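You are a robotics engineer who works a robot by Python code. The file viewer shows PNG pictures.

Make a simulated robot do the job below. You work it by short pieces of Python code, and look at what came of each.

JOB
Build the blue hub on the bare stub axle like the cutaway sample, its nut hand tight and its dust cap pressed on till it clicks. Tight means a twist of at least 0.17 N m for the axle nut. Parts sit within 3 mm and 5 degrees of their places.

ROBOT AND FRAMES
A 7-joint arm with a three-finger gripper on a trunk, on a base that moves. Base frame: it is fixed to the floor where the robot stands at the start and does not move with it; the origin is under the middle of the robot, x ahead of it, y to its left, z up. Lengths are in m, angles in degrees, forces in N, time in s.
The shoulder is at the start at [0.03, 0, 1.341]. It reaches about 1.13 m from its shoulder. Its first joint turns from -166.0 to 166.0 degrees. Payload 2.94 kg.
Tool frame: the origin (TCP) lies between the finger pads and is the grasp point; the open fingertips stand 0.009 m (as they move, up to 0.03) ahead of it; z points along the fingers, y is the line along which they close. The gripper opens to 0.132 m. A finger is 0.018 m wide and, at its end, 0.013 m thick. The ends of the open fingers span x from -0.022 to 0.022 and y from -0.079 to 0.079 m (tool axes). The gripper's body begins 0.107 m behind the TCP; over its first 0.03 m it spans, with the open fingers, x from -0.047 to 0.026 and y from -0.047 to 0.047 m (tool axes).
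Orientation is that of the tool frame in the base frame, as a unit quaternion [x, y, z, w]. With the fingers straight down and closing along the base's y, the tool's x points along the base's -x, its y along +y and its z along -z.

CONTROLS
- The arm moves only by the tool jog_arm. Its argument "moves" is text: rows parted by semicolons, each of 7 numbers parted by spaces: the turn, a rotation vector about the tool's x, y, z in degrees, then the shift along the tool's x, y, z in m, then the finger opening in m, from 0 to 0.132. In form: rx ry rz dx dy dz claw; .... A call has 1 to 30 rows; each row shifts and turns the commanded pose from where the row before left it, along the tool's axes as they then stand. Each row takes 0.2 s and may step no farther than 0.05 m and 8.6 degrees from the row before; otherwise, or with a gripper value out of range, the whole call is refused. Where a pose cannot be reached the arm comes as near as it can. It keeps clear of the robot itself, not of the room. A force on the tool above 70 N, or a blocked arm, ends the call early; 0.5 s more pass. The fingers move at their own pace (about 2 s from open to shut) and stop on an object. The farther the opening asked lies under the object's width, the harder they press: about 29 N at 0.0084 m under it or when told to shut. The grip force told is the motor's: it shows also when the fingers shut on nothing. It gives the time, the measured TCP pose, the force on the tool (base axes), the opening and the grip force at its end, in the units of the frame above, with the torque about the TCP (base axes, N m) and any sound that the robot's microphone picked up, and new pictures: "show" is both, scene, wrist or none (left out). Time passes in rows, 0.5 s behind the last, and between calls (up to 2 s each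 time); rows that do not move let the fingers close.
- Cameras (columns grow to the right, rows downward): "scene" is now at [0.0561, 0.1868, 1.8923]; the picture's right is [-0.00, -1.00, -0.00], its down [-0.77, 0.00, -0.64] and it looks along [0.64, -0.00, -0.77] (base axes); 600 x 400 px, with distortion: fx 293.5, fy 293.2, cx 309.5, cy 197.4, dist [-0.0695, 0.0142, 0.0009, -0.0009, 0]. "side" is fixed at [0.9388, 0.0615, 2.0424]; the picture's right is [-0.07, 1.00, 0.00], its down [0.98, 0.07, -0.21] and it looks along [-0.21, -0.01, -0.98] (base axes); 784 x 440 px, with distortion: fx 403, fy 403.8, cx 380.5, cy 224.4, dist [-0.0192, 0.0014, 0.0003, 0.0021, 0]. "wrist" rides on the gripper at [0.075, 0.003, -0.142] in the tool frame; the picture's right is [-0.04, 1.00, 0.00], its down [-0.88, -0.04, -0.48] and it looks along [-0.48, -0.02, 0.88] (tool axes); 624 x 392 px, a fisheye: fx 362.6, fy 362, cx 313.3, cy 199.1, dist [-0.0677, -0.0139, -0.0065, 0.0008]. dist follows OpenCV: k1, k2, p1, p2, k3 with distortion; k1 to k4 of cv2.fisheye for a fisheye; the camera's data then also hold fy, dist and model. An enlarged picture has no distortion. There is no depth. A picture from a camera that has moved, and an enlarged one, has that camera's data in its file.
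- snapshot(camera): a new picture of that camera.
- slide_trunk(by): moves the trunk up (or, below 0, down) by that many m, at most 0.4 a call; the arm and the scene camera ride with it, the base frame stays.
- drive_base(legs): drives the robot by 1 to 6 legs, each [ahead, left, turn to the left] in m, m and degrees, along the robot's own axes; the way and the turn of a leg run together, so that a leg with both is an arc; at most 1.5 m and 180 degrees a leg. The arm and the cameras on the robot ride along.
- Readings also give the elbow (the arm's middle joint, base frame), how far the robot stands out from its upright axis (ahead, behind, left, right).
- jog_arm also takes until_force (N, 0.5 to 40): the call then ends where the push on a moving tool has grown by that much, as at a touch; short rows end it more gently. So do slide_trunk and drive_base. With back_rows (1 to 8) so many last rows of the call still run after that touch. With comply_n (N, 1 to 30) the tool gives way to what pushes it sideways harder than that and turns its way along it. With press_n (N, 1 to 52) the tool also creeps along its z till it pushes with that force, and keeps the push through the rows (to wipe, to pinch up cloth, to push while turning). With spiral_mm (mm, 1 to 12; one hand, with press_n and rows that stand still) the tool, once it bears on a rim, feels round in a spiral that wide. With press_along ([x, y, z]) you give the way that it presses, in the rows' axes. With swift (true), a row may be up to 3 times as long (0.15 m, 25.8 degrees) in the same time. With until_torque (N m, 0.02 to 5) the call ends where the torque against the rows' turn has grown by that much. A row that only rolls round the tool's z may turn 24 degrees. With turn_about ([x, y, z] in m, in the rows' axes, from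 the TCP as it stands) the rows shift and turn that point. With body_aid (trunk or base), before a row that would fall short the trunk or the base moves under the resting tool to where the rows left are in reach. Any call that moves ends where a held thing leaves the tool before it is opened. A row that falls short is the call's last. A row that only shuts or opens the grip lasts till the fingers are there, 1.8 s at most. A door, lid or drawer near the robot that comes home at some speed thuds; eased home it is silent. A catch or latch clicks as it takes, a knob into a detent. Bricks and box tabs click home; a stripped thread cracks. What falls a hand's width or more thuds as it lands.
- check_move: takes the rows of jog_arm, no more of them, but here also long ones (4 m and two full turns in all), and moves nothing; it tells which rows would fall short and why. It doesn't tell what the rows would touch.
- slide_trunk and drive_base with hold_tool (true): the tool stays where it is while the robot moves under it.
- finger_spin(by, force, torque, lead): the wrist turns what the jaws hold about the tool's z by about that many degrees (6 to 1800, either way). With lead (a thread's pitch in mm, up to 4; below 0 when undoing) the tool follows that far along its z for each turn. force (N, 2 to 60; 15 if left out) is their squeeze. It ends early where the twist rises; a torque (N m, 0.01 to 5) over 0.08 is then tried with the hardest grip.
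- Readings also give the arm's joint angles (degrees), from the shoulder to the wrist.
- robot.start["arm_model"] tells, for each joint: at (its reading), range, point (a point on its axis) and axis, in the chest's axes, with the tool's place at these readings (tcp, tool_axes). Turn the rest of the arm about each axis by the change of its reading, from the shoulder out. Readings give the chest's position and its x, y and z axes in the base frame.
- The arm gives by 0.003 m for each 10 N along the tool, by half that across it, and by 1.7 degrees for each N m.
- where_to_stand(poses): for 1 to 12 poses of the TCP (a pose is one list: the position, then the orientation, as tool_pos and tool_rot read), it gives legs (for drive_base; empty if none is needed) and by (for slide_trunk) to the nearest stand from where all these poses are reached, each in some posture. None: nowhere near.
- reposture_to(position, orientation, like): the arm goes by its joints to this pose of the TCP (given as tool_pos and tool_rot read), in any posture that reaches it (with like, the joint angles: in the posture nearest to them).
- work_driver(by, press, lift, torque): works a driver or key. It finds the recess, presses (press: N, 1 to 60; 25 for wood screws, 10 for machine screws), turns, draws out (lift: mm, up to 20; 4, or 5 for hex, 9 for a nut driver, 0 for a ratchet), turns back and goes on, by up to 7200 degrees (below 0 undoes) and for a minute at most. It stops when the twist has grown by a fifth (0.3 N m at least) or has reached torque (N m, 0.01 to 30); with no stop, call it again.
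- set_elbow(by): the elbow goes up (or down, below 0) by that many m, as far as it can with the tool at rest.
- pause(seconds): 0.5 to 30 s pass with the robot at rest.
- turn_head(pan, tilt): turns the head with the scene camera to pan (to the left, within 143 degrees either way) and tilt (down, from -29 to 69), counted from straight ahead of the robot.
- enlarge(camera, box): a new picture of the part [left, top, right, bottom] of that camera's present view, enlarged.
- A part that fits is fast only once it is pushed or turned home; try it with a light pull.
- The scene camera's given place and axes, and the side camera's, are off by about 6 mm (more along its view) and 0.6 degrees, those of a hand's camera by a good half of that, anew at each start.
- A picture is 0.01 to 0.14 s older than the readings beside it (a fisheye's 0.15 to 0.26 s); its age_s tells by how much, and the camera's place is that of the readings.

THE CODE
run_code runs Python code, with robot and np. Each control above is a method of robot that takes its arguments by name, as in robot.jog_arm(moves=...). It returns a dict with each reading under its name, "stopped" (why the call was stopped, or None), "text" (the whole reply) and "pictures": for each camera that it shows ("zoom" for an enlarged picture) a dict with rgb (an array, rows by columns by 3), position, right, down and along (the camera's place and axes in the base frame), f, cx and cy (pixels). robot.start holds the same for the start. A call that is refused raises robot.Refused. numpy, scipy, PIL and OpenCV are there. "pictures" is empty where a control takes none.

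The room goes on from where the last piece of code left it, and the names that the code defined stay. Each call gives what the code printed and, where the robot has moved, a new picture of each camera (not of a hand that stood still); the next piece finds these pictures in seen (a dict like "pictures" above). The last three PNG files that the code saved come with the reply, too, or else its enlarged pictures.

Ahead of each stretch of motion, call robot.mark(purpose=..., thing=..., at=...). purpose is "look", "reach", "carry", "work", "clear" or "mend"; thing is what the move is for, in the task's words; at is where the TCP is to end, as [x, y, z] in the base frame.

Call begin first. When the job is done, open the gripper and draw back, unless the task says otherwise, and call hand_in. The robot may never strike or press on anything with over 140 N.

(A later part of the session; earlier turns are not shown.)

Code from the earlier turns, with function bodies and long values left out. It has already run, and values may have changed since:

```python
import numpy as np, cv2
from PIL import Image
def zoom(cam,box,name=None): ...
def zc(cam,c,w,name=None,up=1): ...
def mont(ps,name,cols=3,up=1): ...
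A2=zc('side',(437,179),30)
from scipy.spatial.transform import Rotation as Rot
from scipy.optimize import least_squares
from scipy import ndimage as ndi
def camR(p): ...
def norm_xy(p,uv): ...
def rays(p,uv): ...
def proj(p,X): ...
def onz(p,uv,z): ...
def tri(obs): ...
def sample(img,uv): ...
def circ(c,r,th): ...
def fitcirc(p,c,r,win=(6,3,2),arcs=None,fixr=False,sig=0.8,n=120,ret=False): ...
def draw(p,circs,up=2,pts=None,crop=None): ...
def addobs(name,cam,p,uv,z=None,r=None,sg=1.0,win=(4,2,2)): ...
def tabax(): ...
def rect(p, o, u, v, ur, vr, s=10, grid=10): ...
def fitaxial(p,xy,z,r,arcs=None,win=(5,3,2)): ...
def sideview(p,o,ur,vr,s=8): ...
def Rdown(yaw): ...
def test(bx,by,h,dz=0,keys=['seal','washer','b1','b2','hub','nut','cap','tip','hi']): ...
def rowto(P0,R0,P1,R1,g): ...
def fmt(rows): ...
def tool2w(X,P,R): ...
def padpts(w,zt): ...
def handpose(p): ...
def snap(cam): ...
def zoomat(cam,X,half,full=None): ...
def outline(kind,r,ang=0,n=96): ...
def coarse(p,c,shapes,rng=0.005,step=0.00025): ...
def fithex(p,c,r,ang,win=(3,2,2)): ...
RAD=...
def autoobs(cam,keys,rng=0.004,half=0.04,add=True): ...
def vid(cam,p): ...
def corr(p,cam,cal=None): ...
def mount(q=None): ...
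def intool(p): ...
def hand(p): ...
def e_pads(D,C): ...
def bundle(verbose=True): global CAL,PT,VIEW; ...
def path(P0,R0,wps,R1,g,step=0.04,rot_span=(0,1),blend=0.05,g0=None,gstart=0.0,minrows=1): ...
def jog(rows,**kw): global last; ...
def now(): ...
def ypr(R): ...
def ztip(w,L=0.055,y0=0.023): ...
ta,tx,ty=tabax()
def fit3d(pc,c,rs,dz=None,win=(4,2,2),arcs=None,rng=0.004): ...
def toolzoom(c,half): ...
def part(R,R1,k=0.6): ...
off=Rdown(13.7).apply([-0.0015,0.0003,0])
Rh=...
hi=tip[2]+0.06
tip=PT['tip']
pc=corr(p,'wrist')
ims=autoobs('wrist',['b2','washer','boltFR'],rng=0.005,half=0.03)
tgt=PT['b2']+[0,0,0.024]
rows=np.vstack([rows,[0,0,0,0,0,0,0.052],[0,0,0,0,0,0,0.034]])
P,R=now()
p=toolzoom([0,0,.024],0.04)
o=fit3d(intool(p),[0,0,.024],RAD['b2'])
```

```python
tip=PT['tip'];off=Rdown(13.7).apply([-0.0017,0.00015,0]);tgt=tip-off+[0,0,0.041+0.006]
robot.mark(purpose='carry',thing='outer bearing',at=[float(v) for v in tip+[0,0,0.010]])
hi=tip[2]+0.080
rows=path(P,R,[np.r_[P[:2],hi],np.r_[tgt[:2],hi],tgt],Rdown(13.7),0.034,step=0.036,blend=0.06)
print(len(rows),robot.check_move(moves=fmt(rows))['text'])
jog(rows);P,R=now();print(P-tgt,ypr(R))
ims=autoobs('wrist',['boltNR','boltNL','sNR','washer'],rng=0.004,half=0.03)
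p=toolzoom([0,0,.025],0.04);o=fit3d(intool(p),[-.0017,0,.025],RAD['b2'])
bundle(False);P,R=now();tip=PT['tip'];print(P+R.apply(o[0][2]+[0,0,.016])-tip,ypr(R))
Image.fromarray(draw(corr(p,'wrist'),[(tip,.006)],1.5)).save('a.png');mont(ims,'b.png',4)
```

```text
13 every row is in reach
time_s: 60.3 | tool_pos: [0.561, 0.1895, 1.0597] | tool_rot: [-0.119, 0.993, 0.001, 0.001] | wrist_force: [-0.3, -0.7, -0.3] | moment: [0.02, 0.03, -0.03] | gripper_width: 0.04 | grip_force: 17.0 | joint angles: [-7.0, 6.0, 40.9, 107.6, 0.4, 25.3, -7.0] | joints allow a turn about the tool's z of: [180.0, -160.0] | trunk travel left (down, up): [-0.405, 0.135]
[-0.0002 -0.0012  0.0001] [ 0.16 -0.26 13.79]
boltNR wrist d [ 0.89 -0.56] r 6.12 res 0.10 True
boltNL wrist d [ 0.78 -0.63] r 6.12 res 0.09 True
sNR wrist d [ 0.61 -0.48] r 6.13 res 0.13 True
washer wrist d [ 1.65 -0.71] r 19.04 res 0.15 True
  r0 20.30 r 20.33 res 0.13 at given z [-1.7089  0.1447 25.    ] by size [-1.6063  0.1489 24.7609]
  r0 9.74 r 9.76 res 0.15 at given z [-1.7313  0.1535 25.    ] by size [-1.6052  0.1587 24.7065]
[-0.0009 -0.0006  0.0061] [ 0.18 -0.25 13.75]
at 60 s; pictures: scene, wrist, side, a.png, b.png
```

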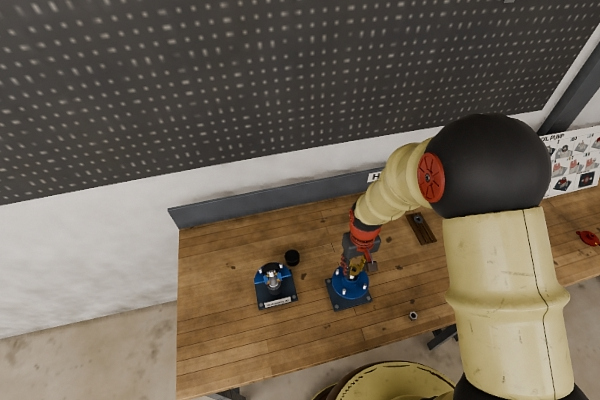

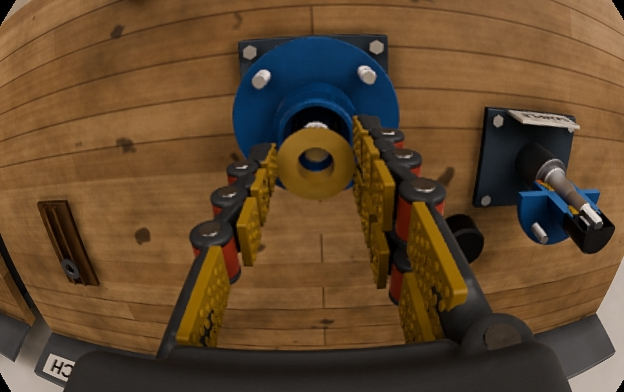

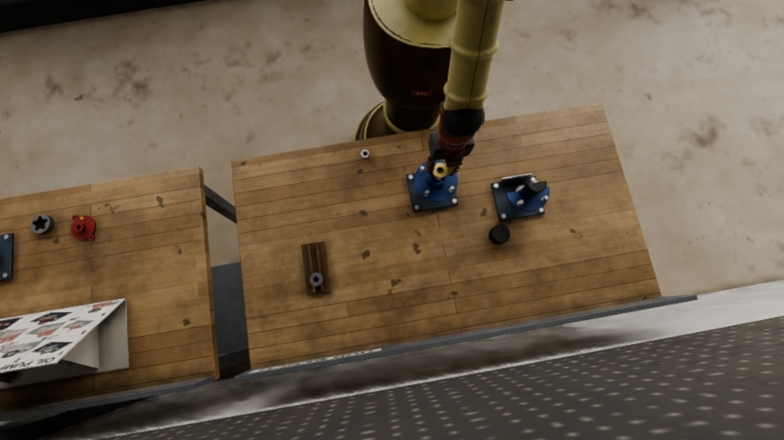

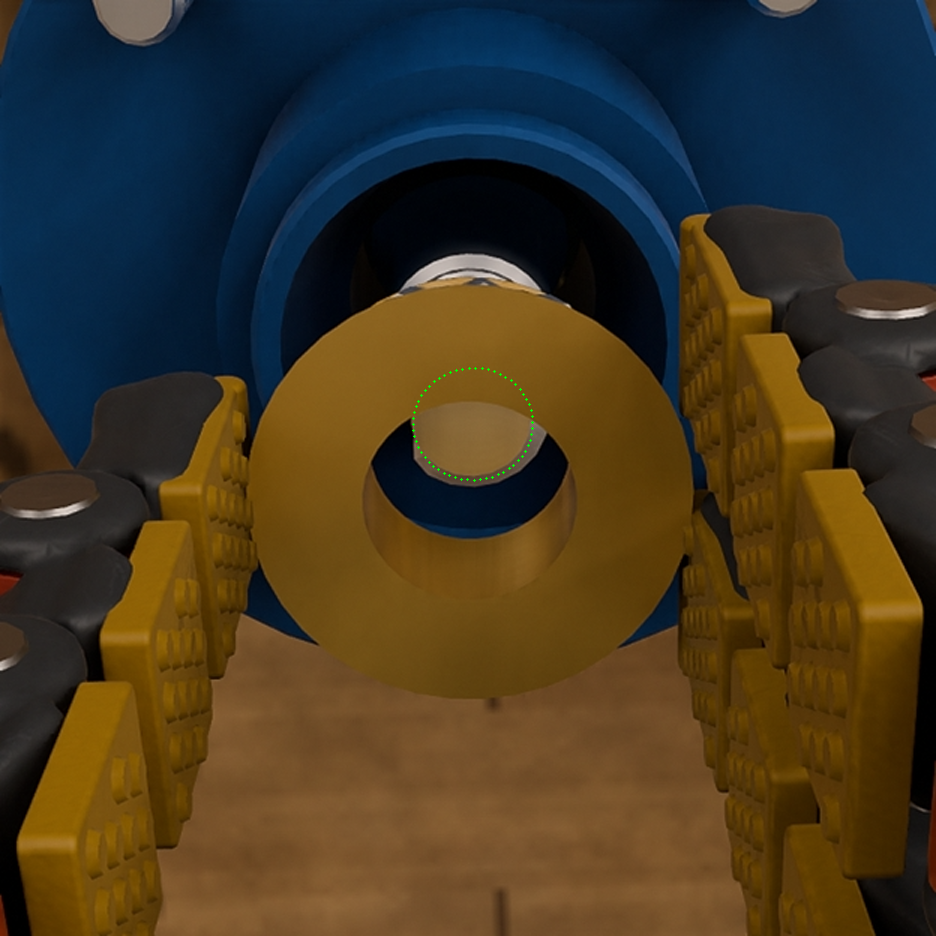

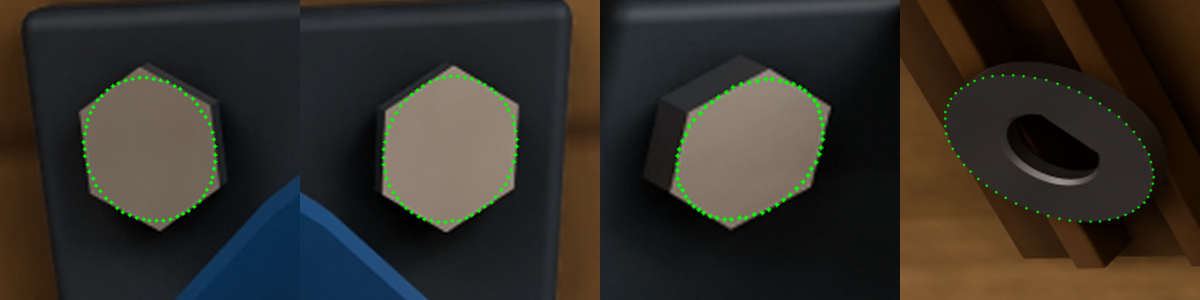

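```python
rows=path(P,R,[tip-off+[-.0002,0,0.041],tip-off+[-.0002,0,0.041-0.019]],part(R,Rdown(13.7),.7),0.034,step=0.005,blend=0.003)
jog(rows,until_force=5)
ims=autoobs('wrist',['tip','boltNR','boltNL','sNR','washer'],rng=0.004,half=0.025)
p=toolzoom([0,0,.025],0.04);o=fit3d(intool(p),[-.0017,0,.025],RAD['b2'][:1])
bundle(False);P,R=now();tip=PT['tip'];print(P+R.apply(o[0][2]+[0,0,.016])-tip,ypr(R))
Image.fromarray(draw(corr(p,'wrist'),[(tip,.006)],1.5)).save('a.png');mont(ims,'b.png',3)
```

```text
time_s: 62.9 | tool_pos: [0.5603, 0.1899, 1.034] | tool_rot: [-0.119, 0.993, -0.001, 0.0] | wrist_force: [-0.7, -0.6, -1.1] | moment: [0.0, 0.0, -0.01] | gripper_width: 0.04 | grip_force: 17.1 | joint angles: [-7.2, 8.6, 42.5, 106.3, 0.2, 22.4, -6.6] | joints allow a turn about the tool's z of: [170.0, -160.0] | trunk travel left (down, up): [-0.405, 0.135]
tip wrist d [ 0.67 -0.71] r 5.96 res 0.24 True
boltNR wrist d [ 0.81 -0.69] r 6.12 res 0.10 True
boltNL wrist d [ 0.72 -0.79] r 6.12 res 0.11 True
sNR wrist d [ 0.54 -0.88] r 6.12 res 0.16 True
washer wrist d [ 0.95 -0.4 ] r 18.99 res 0.13 True
  r0 20.30 r 20.33 res 0.20 at given z [-1.7093  0.1479 25.    ] by size [-1.5931  0.1527 24.7292]
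[-0.0016  0.     -0.0202] [ 0.06 -0.03 13.75]
at 63 s; pictures: scene, wrist, side, a.png, b.png
```

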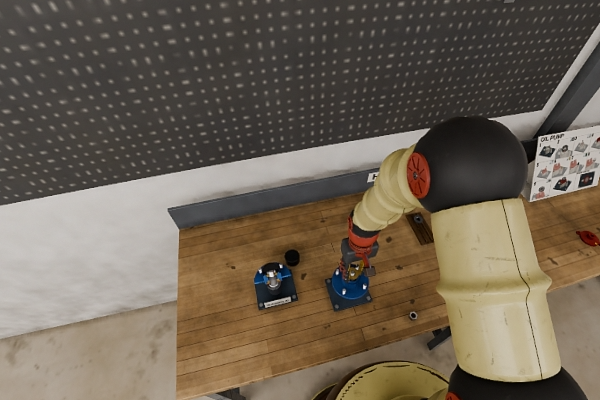

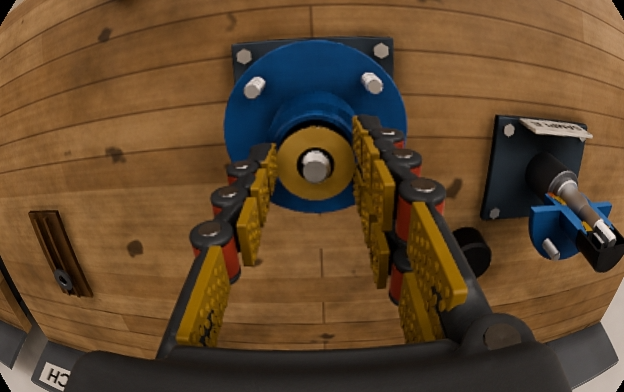

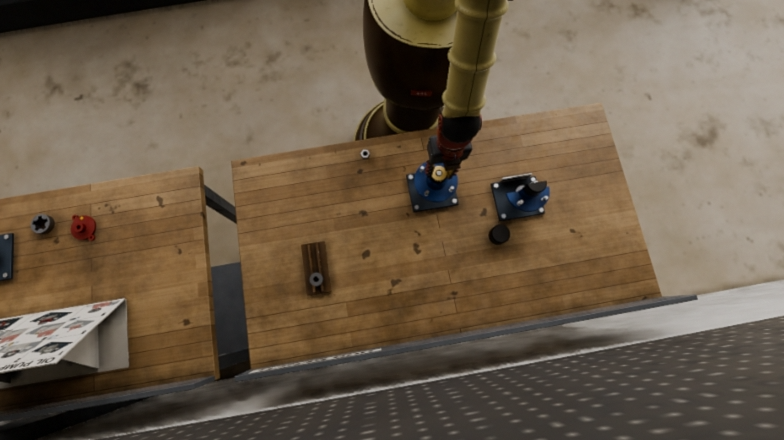

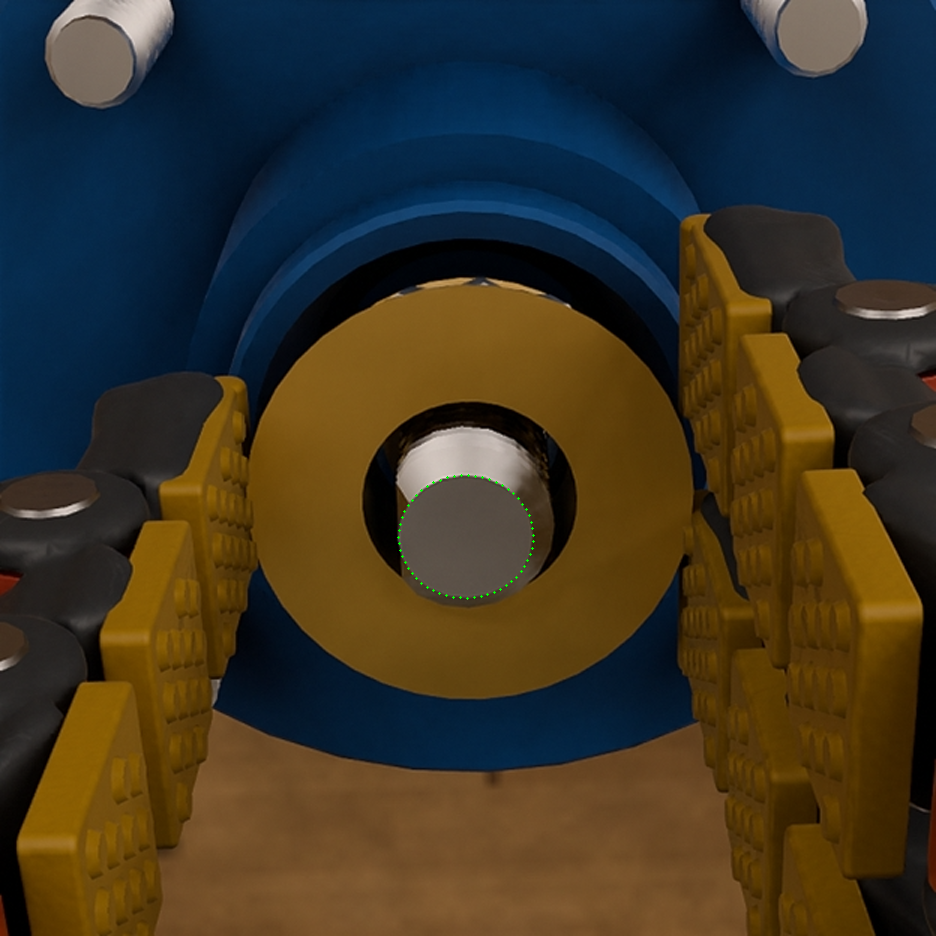

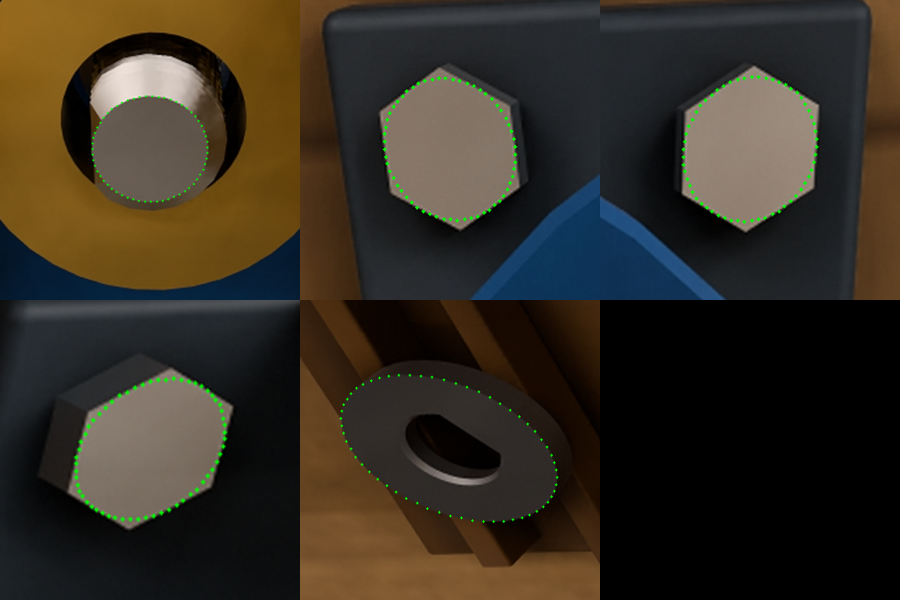

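```python
tgt=np.r_[P[:2]+[0.0016,0],tip[2]+0.0105]
rows=path(P,R,[tgt+[0,0,0.007],tgt],R,0.034,step=0.003,blend=0.002)
jog(rows,until_force=5,comply_n=2)
ims=autoobs('wrist',['tip','boltNR','boltNL','sNR','washer'],rng=0.004,half=0.025)
p=toolzoom([0,0,.025],0.04);o=fit3d(intool(p),[-.0017,0,.025],RAD['b2'][:1])
bundle(False);P,R=now();tip=PT['tip'];print(P+R.apply(o[0][2]+[0,0,.016])-tip,P-tip,ypr(R))
Image.fromarray(draw(corr(p,'wrist'),[(tip,.006)],1.5)).save('a.png')
```

```text
time_s: 64.3 | tool_pos: [0.5621, 0.1905, 1.0244] | tool_rot: [-0.119, 0.993, -0.001, 0.0] | wrist_force: [0.9, 0.1, -1.0] | moment: [0.0, 0.02, 0.01] | gripper_width: 0.04 | grip_force: 16.7 | joint angles: [-7.2, 9.7, 43.0, 105.6, 0.2, 21.5, -6.7] | joints allow a turn about the tool's z of: [170.0, -160.0] | trunk travel left (down, up): [-0.405, 0.135]
tip wrist d [-0.28 -0.61] r 5.90 res 0.23 True
boltNR wrist d [0.3 0.1] r 6.07 res 0.09 True
boltNL wrist d [ 0.45 -0.64] r 6.08 res 0.09 True
sNR wrist d [ 0.21 -1.37] r 6.09 res 0.11 True
washer wrist d [-2.4   2.29] r 18.82 res 0.15 True
  r0 20.30 r 20.33 res 0.20 at given z [-1.7055  0.1502 25.    ] by size [-1.5852  0.1552 24.7196]
[ 0.0001  0.0001 -0.0282] [-0.0014 -0.0005  0.0125] [ 0.1  -0.05 13.74]
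at 64 s; pictures: scene, wrist, side, a.png
```

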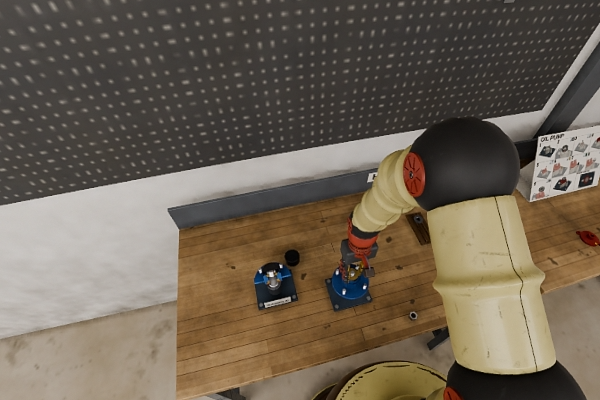

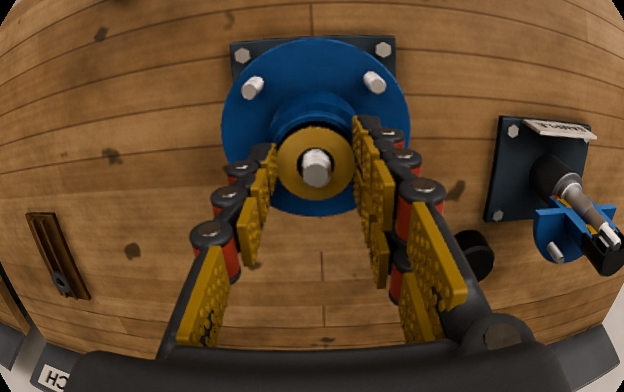

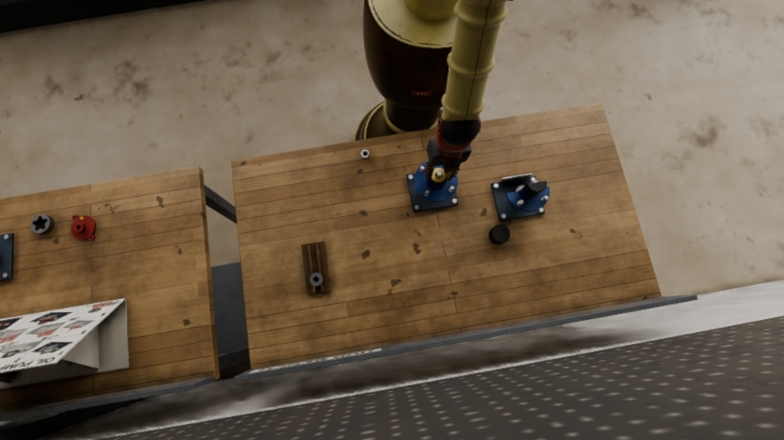

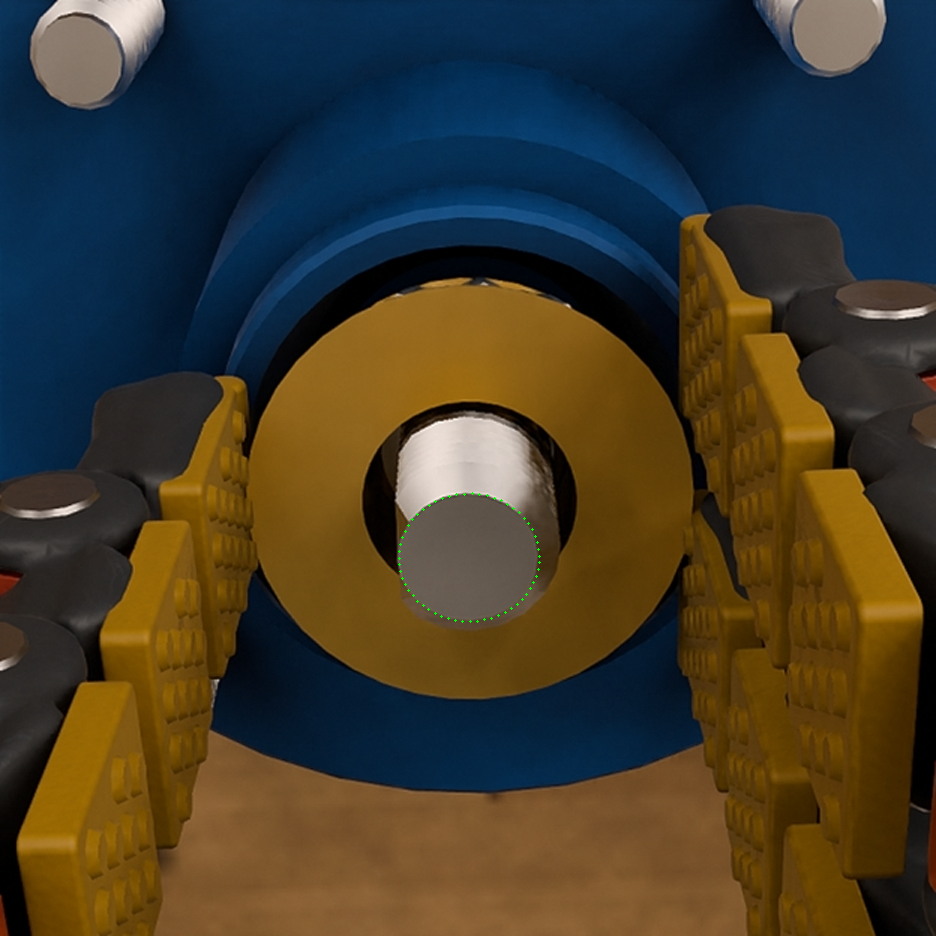

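```python
jog([[0,0,0,0,0,0.0022,0.034],[0,0,0,0,0,0,0.034],[0,0,0,0,0,0,0.054]])
ims=autoobs('wrist',['tip','boltNR','boltNL','sNR','washer'],rng=0.004,half=0.025)
bundle(False);P,R=now();tip=PT['tip'];print(P-tip,ypr(R))
p=toolzoom([0,0,.025],0.04);pc=corr(p,'wrist');o=fit3d(pc,tip-[0,0,.0245],RAD['b2'][:1],rng=0.002,arcs=[(-110,140)]);print(o[0][2]-tip)
Image.fromarray(draw(pc,[(tip-[0,0,.0245],.0203),(tip-[0,0,.0245],.00974),(tip-[0,0,.0203],.0211)],1.5)).save('a.png')
pd=corr(zoomat('side',tip-[0,0,.02],0.03),'side')
Image.fromarray(draw(pd,[(tip-[0,0,.0245],.0203),(tip-[0,0,.0245],.00974)],1.5)).save('b.png')
```

```text
time_s: 65.7 | tool_pos: [0.5607, 0.1904, 1.0224] | tool_rot: [-0.119, 0.993, -0.001, -0.001] | wrist_force: [0.7, -0.4, -0.2] | mean force: [-0.61, -0.17, 1.51] | moment: [0.0, 0.01, -0.02] | gripper_width: 0.0539 | grip_force: 0.1 | joint angles: [-7.3, 10.0, 43.1, 105.4, 0.1, 21.3, -6.5] | joints allow a turn about the tool's z of: [170.0, -160.0] | trunk travel left (down, up): [-0.405, 0.135]
tip wrist d [ 0.16 -0.34] r 5.97 res 0.21 True
boltNR wrist d [ 0.09 -0.13] r 6.12 res 0.10 True
boltNL wrist d [ 0.21 -0.02] r 6.12 res 0.10 True
sNR wrist d [0.46 0.26] r 6.14 res 0.09 True
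washer wrist d [-0.2  -0.67] r 18.99 res 0.14 True
[-0.0009 -0.0003  0.0083] [ 0.06  0.03 13.72]
  r0 20.30 r 20.32 res 0.17 at given z [562.7729 190.5895 990.042 ] by size [562.6975 190.5745 990.2318]
[-0.0002 -0.0002 -0.0243]
at 66 s; pictures: scene, wrist, side, a.png, b.png
```

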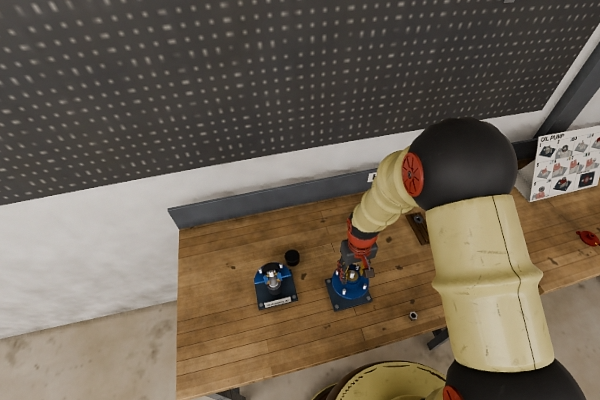

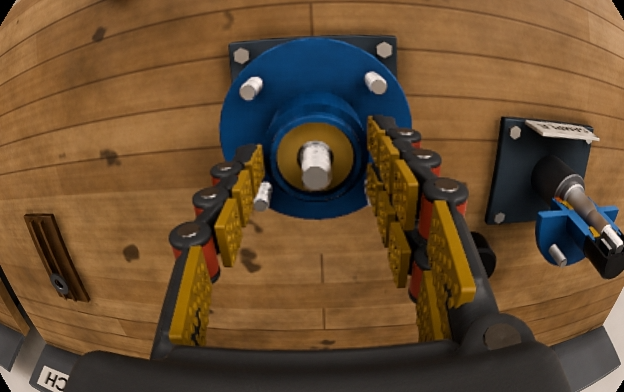

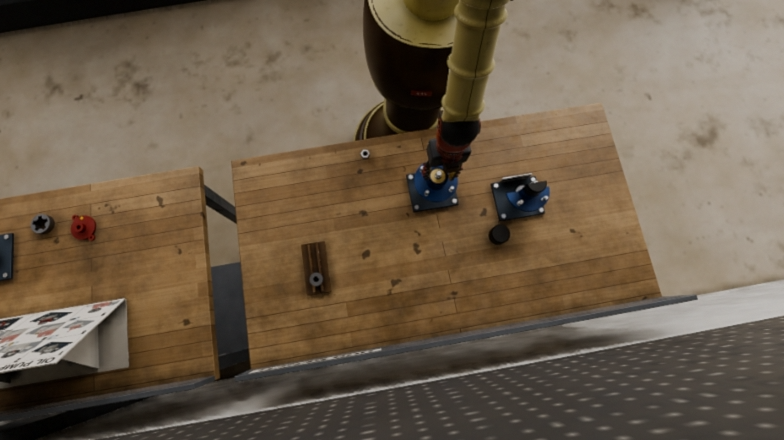

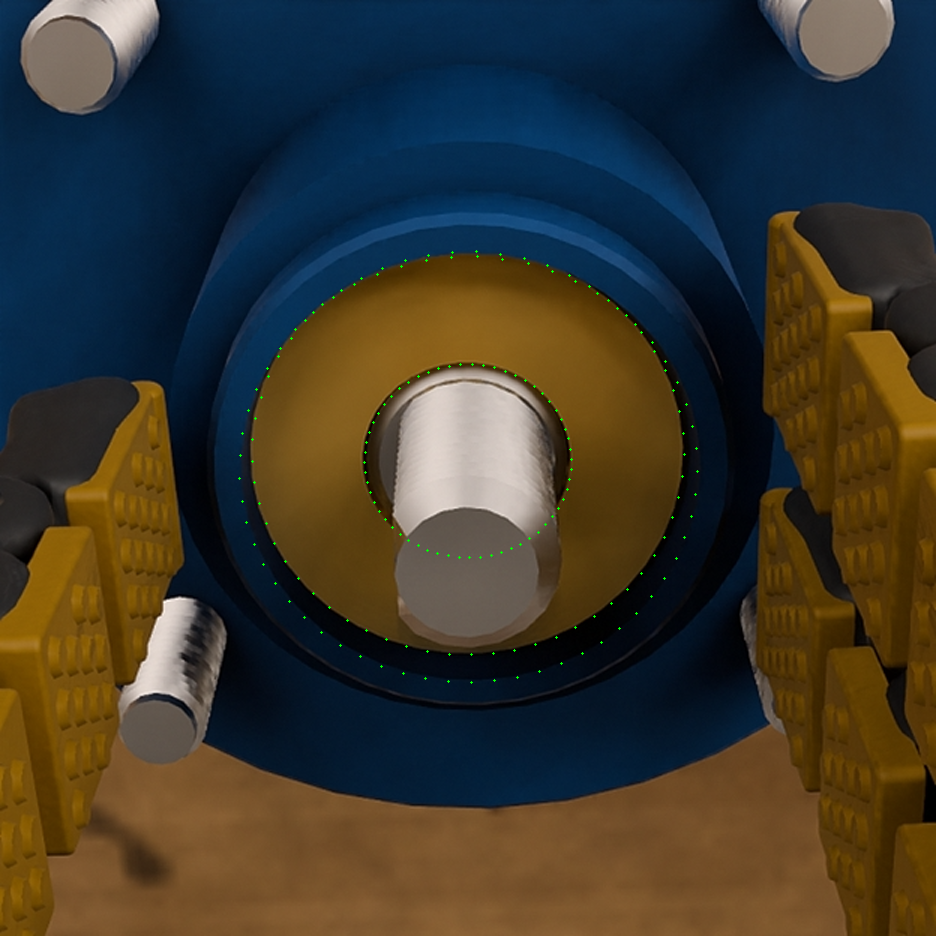

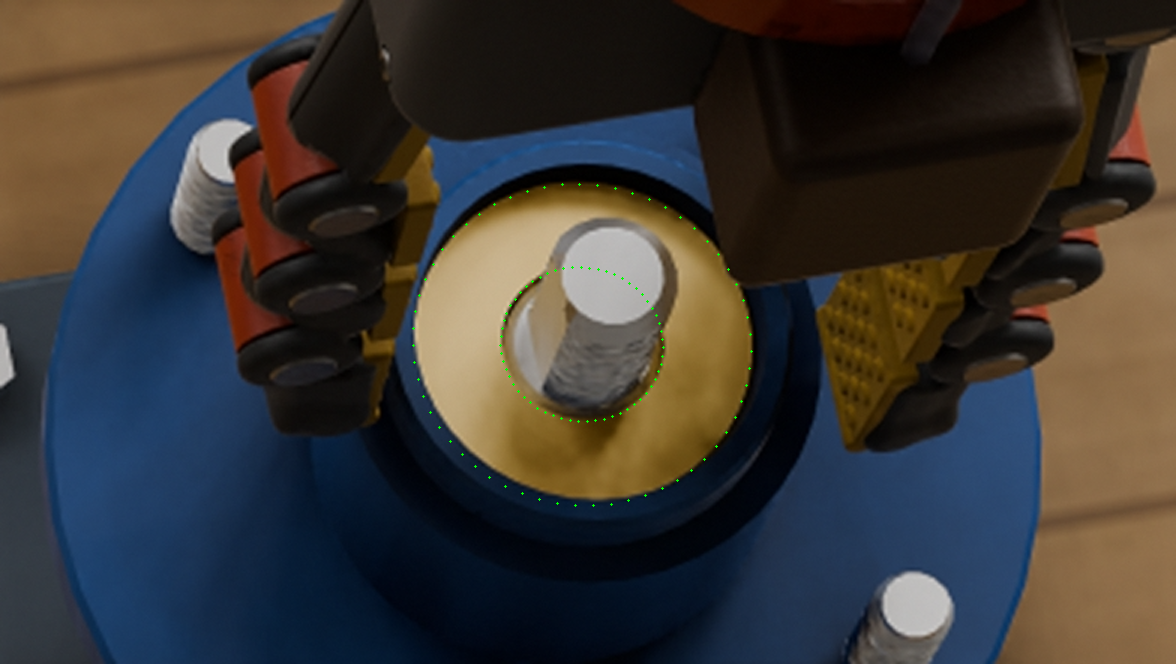

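```python
a2=corr(A2,'side');E=onz(a2,[(330+233/6,70+540/6),(330+283/6,70+840/6)],tip[2]-0.026);d=E[1]-E[0];print('axle flat dir',np.degrees(np.arctan2(d[1],d[0])),(E-tip)@ty)
hi=tip[2]+0.055
tgt=PT['washer']+[0,0,0.055]
robot.mark(purpose='reach',thing='washer',at=[float(v) for v in PT['washer']+[0,0,0.025]])
rows=path(P,R,[np.r_[P[:2],hi+0.01],tgt+[0,0,0.06],tgt],Rdown(13.7),0.054,step=0.045,blend=0.03)
print(len(rows),robot.check_move(moves=fmt(rows))['text'])
jog(rows);P,R=now();print(P-tgt,ypr(R))
RAD['washer']=[.0190]
ims=autoobs('wrist',['washer'],rng=0.005,half=0.03)
bundle(False);P,R=now();print(P-PT['washer'])
p=zoomat('wrist',PT['washer'],0.04);o=fit3d(corr(p,'wrist'),PT['washer'],[.0190])
Image.fromarray(draw(corr(p,'wrist'),[(a,b) for a,b,_ in o],1.5)).save('a.png')
```

```text
axle flat dir 11.464128783823702 [-0.0051 -0.0055]
14 every row is in reach
time_s: 69.7 | tool_pos: [0.856, -0.1325, 0.935] | tool_rot: [-0.118, 0.993, 0.001, -0.001] | wrist_force: [-0.1, -0.3, -0.3] | moment: [-0.02, 0.0, 0.0] | gripper_width: 0.0539 | grip_force: 0.0 | joint angles: [20.1, 61.3, 20.1, 48.2, 0.1, 50.1, -33.9] | joints allow a turn about the tool's z of: [200.0, -130.0] | trunk travel left (down, up): [-0.405, 0.135]
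[-0.0021  0.      0.0002] [ 0.08  0.03 13.76]
washer wrist d [-0.65  1.3 ] r 18.98 res 0.15 True
[-0.0015 -0.0012  0.0552]
  r0 19.00 r 19.01 res 0.14 at given z [ 857.7622 -130.11    880.4643] by size [ 857.7423 -130.1143  880.5203]
at 70 s; pictures: scene, wrist, side, a.png
```

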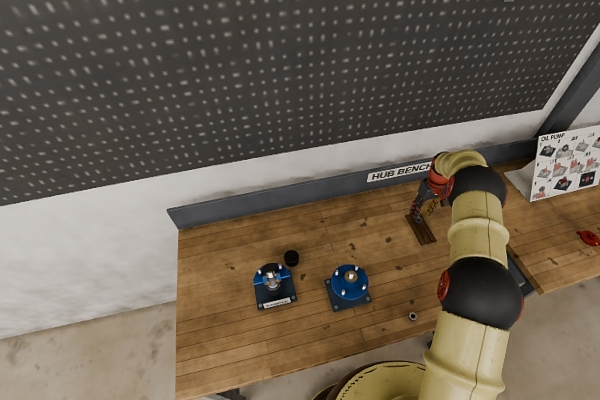

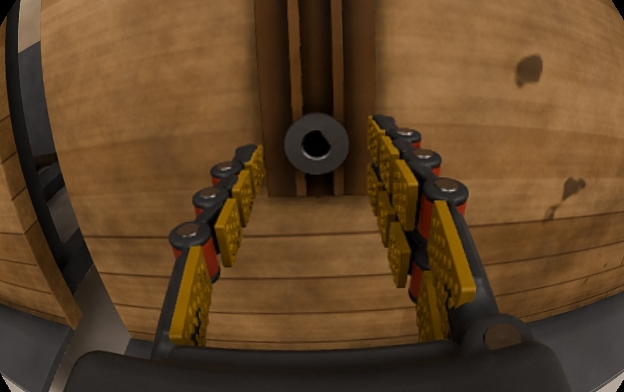

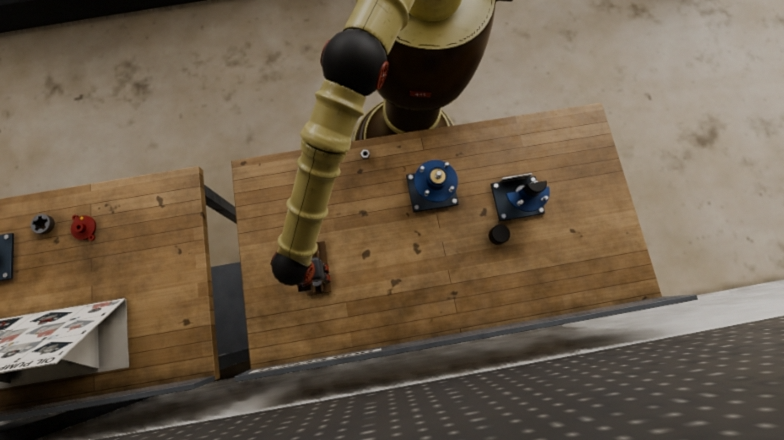

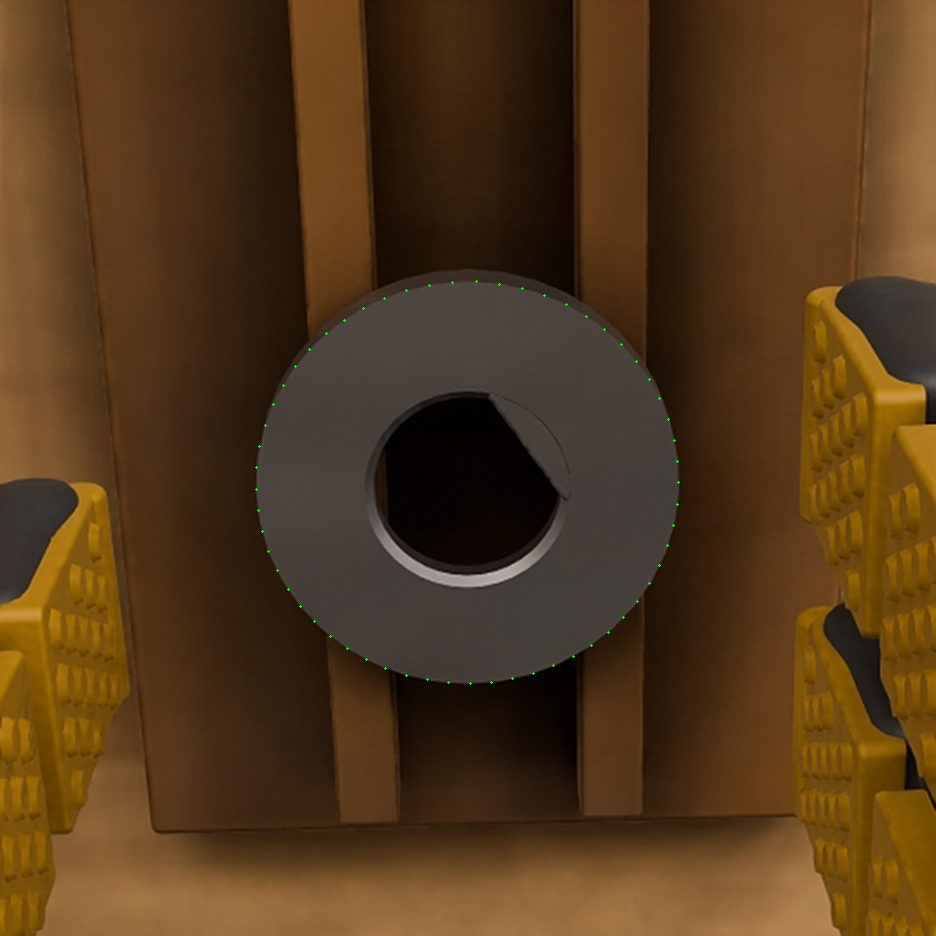

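```python
tgt=PT['washer']+[0.0003,0,0.024]
rows=path(P,R,[tgt],R,0.049,step=0.016)
rows=np.vstack([rows,[0,0,0,0,0,0,0.049],[0,0,0,0,0,0,0.031]])
jog(rows);P,R=now();print(P-tgt,ypr(R));R_w=R
p=toolzoom([0,0,.024],0.03);o=fit3d(intool(p),[0,0,.024],RAD['washer'])
def fitflat(pc,c,a0,dist=0.00655,half=0.004,win=8):
    img=ndi.gaussian_filter(pc['rgb'].astype(float)**0.75,(1,1,0))
    for w in (win*2,win,3):
        n=np.array([np.cos(a0),np.sin(a0),0]);t=np.array([-n[1],n[0],0])
        X=c+n*dist+np.linspace(-half,half,30)[:,None]*t;uv=proj(pc,X);nn=proj(pc,X+n*1e-4)-uv;nn/=np.linalg.norm(nn,axis=1)[:,None]
        s=np.arange(-w,w+.01,.1);Pp=uv[:,None]+nn[:,None]*s[None,:,None]
        g=(sample(img,Pp+.5*nn[:,None])-sample(img,Pp-.5*nn[:,None])).sum(-1);E=onz(pc,Pp[np.arange(30),g.argmax(1)],c[2])-c
        so=least_squares(lambda q:(E[:,0]*np.cos(q[0])+E[:,1]*np.sin(q[0])-q[1])*1e4,[a0,dist],loss='cauchy',x_scale=[.01,1e-4]);a0,dist=so.x
    return np.degrees(a0),dist,np.median(abs(so.fun))
wc=o[0][2];fl=fitflat(intool(p),wc,np.radians(57.6));print(fl)
Image.fromarray(draw(intool(p),[(a,b) for a,b,_ in o],1.5)).save('a.png')
```

```text
time_s: 72.2 | tool_pos: [0.858, -0.1274, 0.9028] | tool_rot: [-0.119, 0.993, 0.002, -0.003] | wrist_force: [0.4, -0.1, 0.9] | mean force: [-0.15, -0.14, 0.08] | moment: [-0.03, -0.05, -0.01] | gripper_width: 0.0376 | grip_force: 17.0 | joint angles: [19.9, 64.9, 19.8, 46.0, 0.2, 49.3, -33.7] | joints allow a turn about the tool's z of: [200.0, -130.0] | trunk travel left (down, up): [-0.405, 0.135]
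[-0.0012  0.0026 -0.0006] [ 0.34  0.18 13.72]
  r0 19.00 r 19.08 res 0.14 at given z [-0.7486  0.1342 24.    ] by size [-0.4376  0.1475 23.2696]
(np.float64(56.2802562949883), np.float64(0.006591738879834614), np.float64(0.12201790564694316))
at 72 s; pictures: scene, wrist, side, a.png
```

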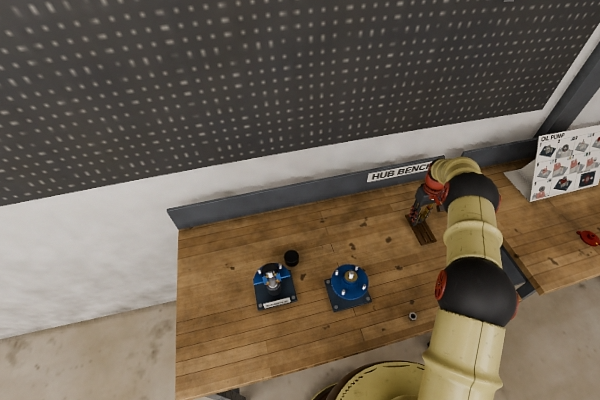

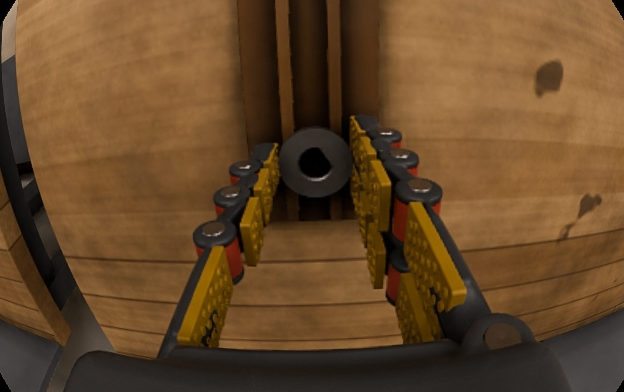

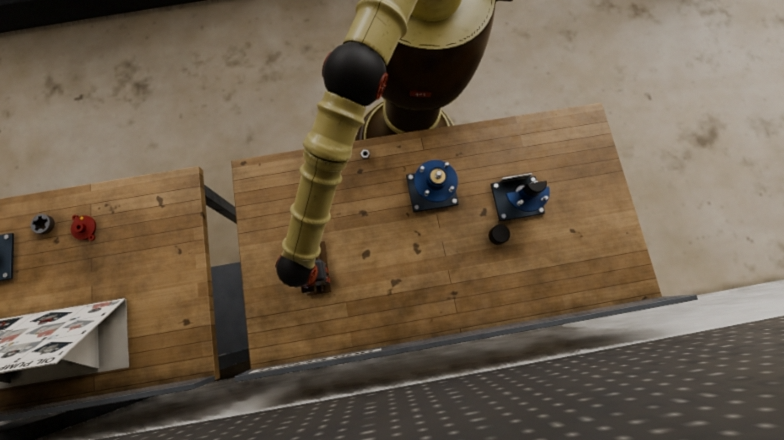

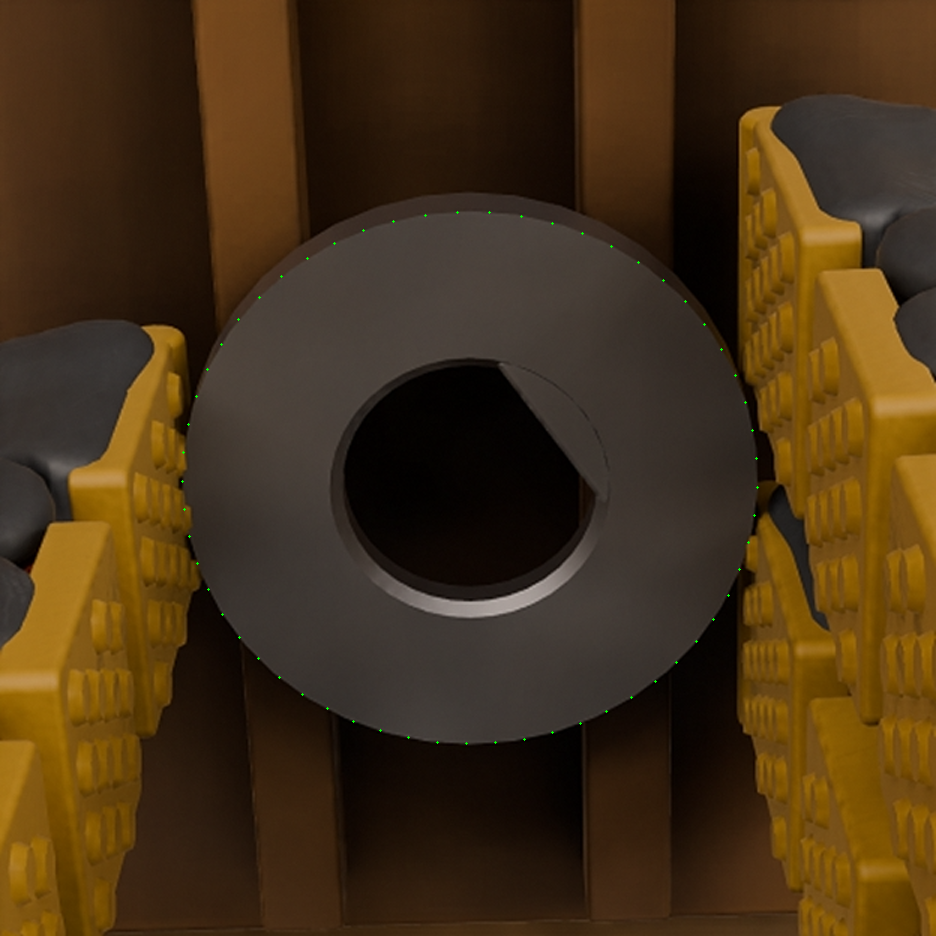

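```python
ta,tx,ty=tabax();wyaw=np.degrees(ta)+270-180+fl[0];print(wyaw)
tip=PT['tip'];Rw=Rdown(wyaw);off=Rw.apply([wc[0],wc[1],0]);tgt=tip-off+[0,0,0.0273+0.006]
robot.mark(purpose='carry',thing='washer',at=[float(v) for v in tip+[0,0,0.010]])
hi=tip[2]+0.065
rows=path(P,R,[np.r_[P[:2],P[2]+0.08],np.r_[tip[:2]+(P[:2]-tip[:2])*0.4,hi],np.r_[tgt[:2],hi],tgt],Rw,0.031,step=0.042,blend=0.05,rot_span=(0.03,0.98))
print(len(rows),robot.check_move(moves=fmt(rows))['text'])
jog(rows);P,R=now();print(P-tgt,ypr(R))
ims=autoobs('wrist',['boltFR','boltFL','nut','sNR'],rng=0.005,half=0.03)
p=toolzoom([0,0,.024],0.03);o=fit3d(intool(p),wc,RAD['washer']);wc=o[0][2]
bundle(False);P,R=now();tip=PT['tip'];print(P+R.apply(wc+[0,0,.004])-tip,ypr(R),mount()[0])
Image.fromarray(draw(corr(p,'wrist'),[(tip,.006)],1.5)).save('a.png');mont(ims,'b.png',4)
```

```text
160.00721659888995
21 every row is in reach
time_s: 77.6 | tool_pos: [0.5655, 0.1903, 1.045] | tool_rot: [0.985, -0.172, 0.001, 0.004] | wrist_force: [0.0, 0.5, 0.0] | moment: [-0.01, 0.0, 0.02] | gripper_width: 0.0376 | grip_force: 17.2 | joint angles: [-7.6, 7.7, 42.2, 105.7, -1.0, 24.2, -151.5] | joints allow a turn about the tool's z of: [320.0, -20.0] | trunk travel left (down, up): [-0.405, 0.135]
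[ 0.002  -0.0002 -0.0014] [  0.47   0.21 160.14]
boltFR wrist d [ 0.71 -1.84] r 6.13 res 0.17 True
boltFL wrist d [ 0.93 -1.89] r 6.08 res 0.31 True
nut wrist d [ 1.08 -1.5 ] r 8.23 res 0.15 True
sNR wrist d [ 0.86 -2.06] r 6.13 res 0.12 True
  r0 19.00 r 19.00 res 0.21 at given z [-0.3933  0.16   23.2696] by size [-0.3954  0.1599 23.2747]
[0.0014 0.0011 0.005 ] [  0.46   0.2  160.14] [ 0.0713  0.0031 -0.1452]
at 78 s; pictures: scene, wrist, side, a.png, b.png
```

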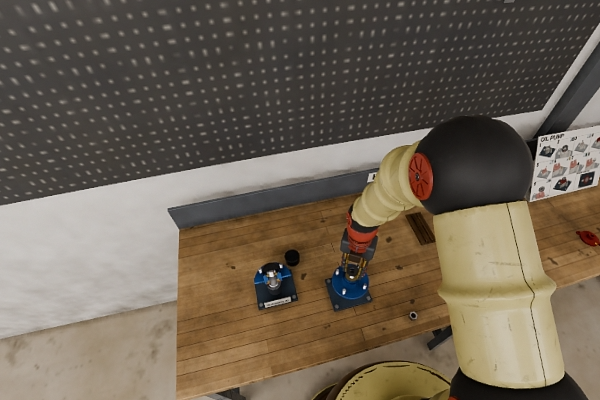

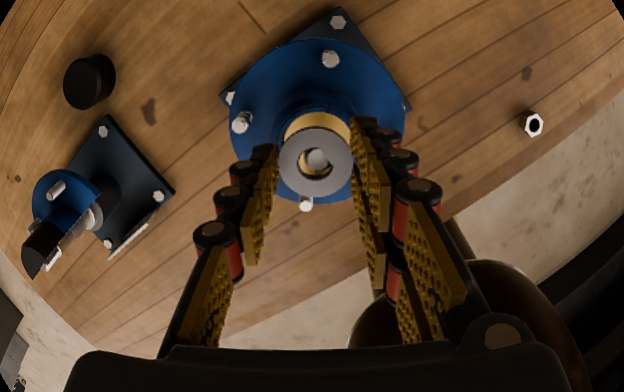

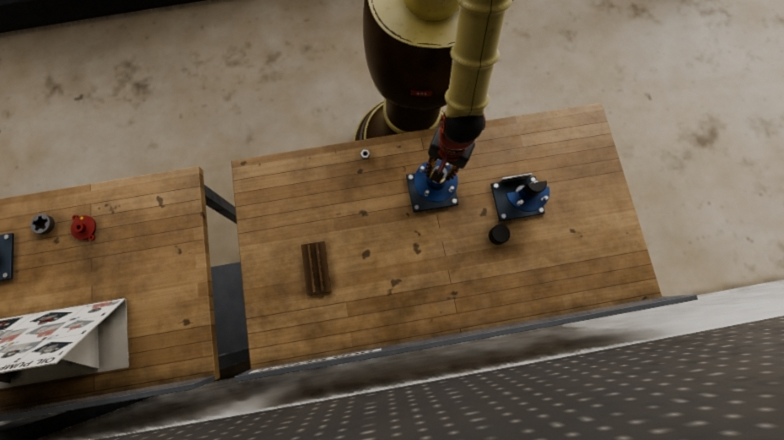

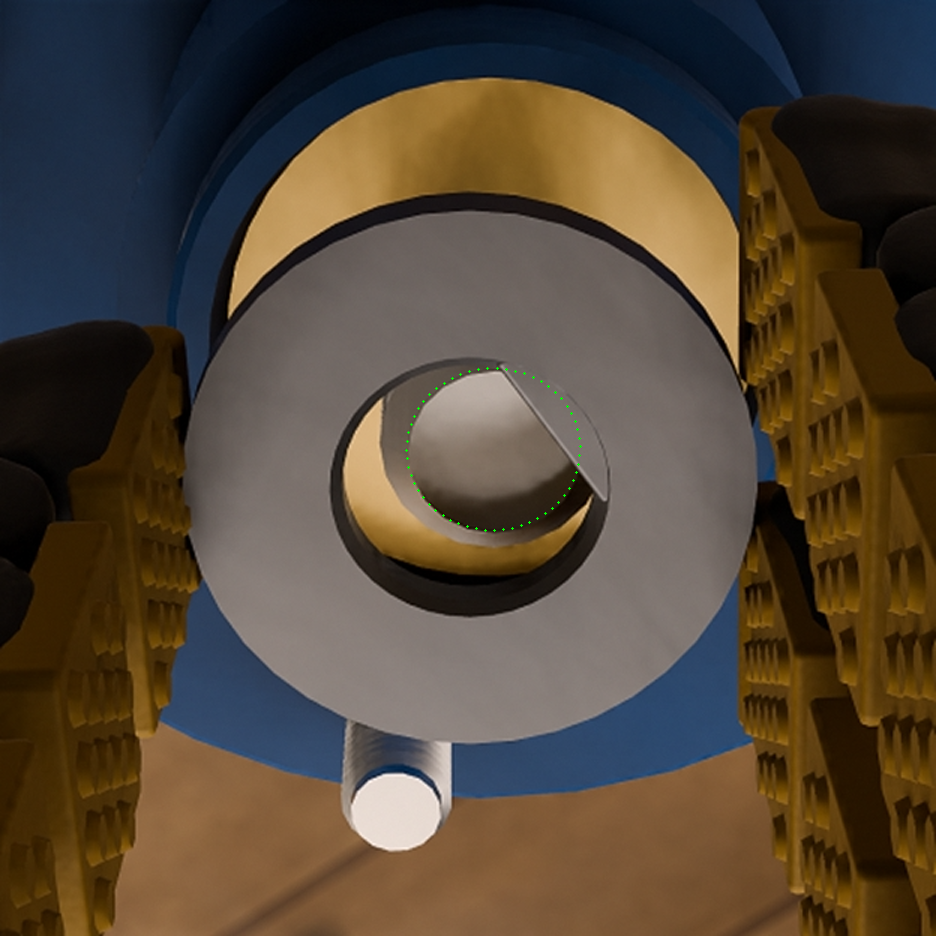

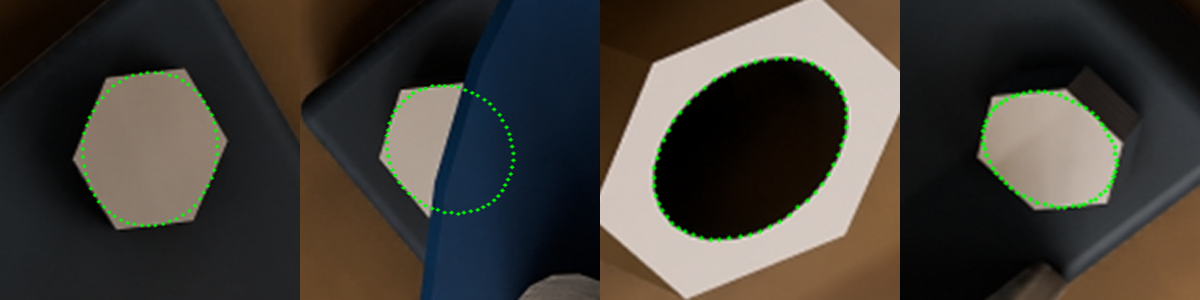

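```python
def wbot(): return P+R.apply(wc+[0,0,.004])-tip
tgt=P-wbot()-ty*0.0006+[0,0,0.001]
rows=path(P,R,[tgt],part(R,Rw,.5),0.031,step=0.003,minrows=2)
jog(rows)
ims=autoobs('wrist',['tip','boltFR','nut','sNR'],rng=0.003,half=0.025)
p=toolzoom([0,0,.024],0.03);o=fit3d(intool(p),wc,RAD['washer']);wc=o[0][2]
bundle(False);P,R=now();tip=PT['tip'];print(wbot(),wbot()@tx,wbot()@ty,ypr(R))
Image.fromarray(draw(corr(p,'wrist'),[(tip,.006)],1.5)).save('a.png');mont(ims,'b.png',4)
```

```text
time_s: 79.0 | tool_pos: [0.5634, 0.1889, 1.0408] | tool_rot: [0.985, -0.172, 0.0, 0.001] | wrist_force: [-0.5, 0.0, -0.6] | moment: [0.01, 0.04, 0.02] | gripper_width: 0.0376 | grip_force: 16.6 | joint angles: [-7.1, 7.9, 42.5, 105.8, -0.1, 23.5, -152.9] | joints allow a turn about the tool's z of: [320.0, -20.0] | trunk travel left (down, up): [-0.405, 0.135]
tip wrist d [-1.65  1.22] r 5.96 res 0.18 True
boltFR wrist d [-1.83  1.23] r 6.12 res 0.13 True
nut wrist d [-1.67  1.46] r 8.24 res 0.14 True
sNR wrist d [-1.67  1.05] r 6.13 res 0.11 True
  r0 19.00 r 19.00 res 0.22 at given z [-0.4572  0.0433 23.2747] by size [-0.4605  0.0431 23.2825]
[ 0.0005 -0.0014 -0.0005] 0.000156654304373862 -0.0014633045834703793 [  0.15  -0.04 160.13]
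at 79 s; pictures: scene, wrist, side, a.png, b.png
```

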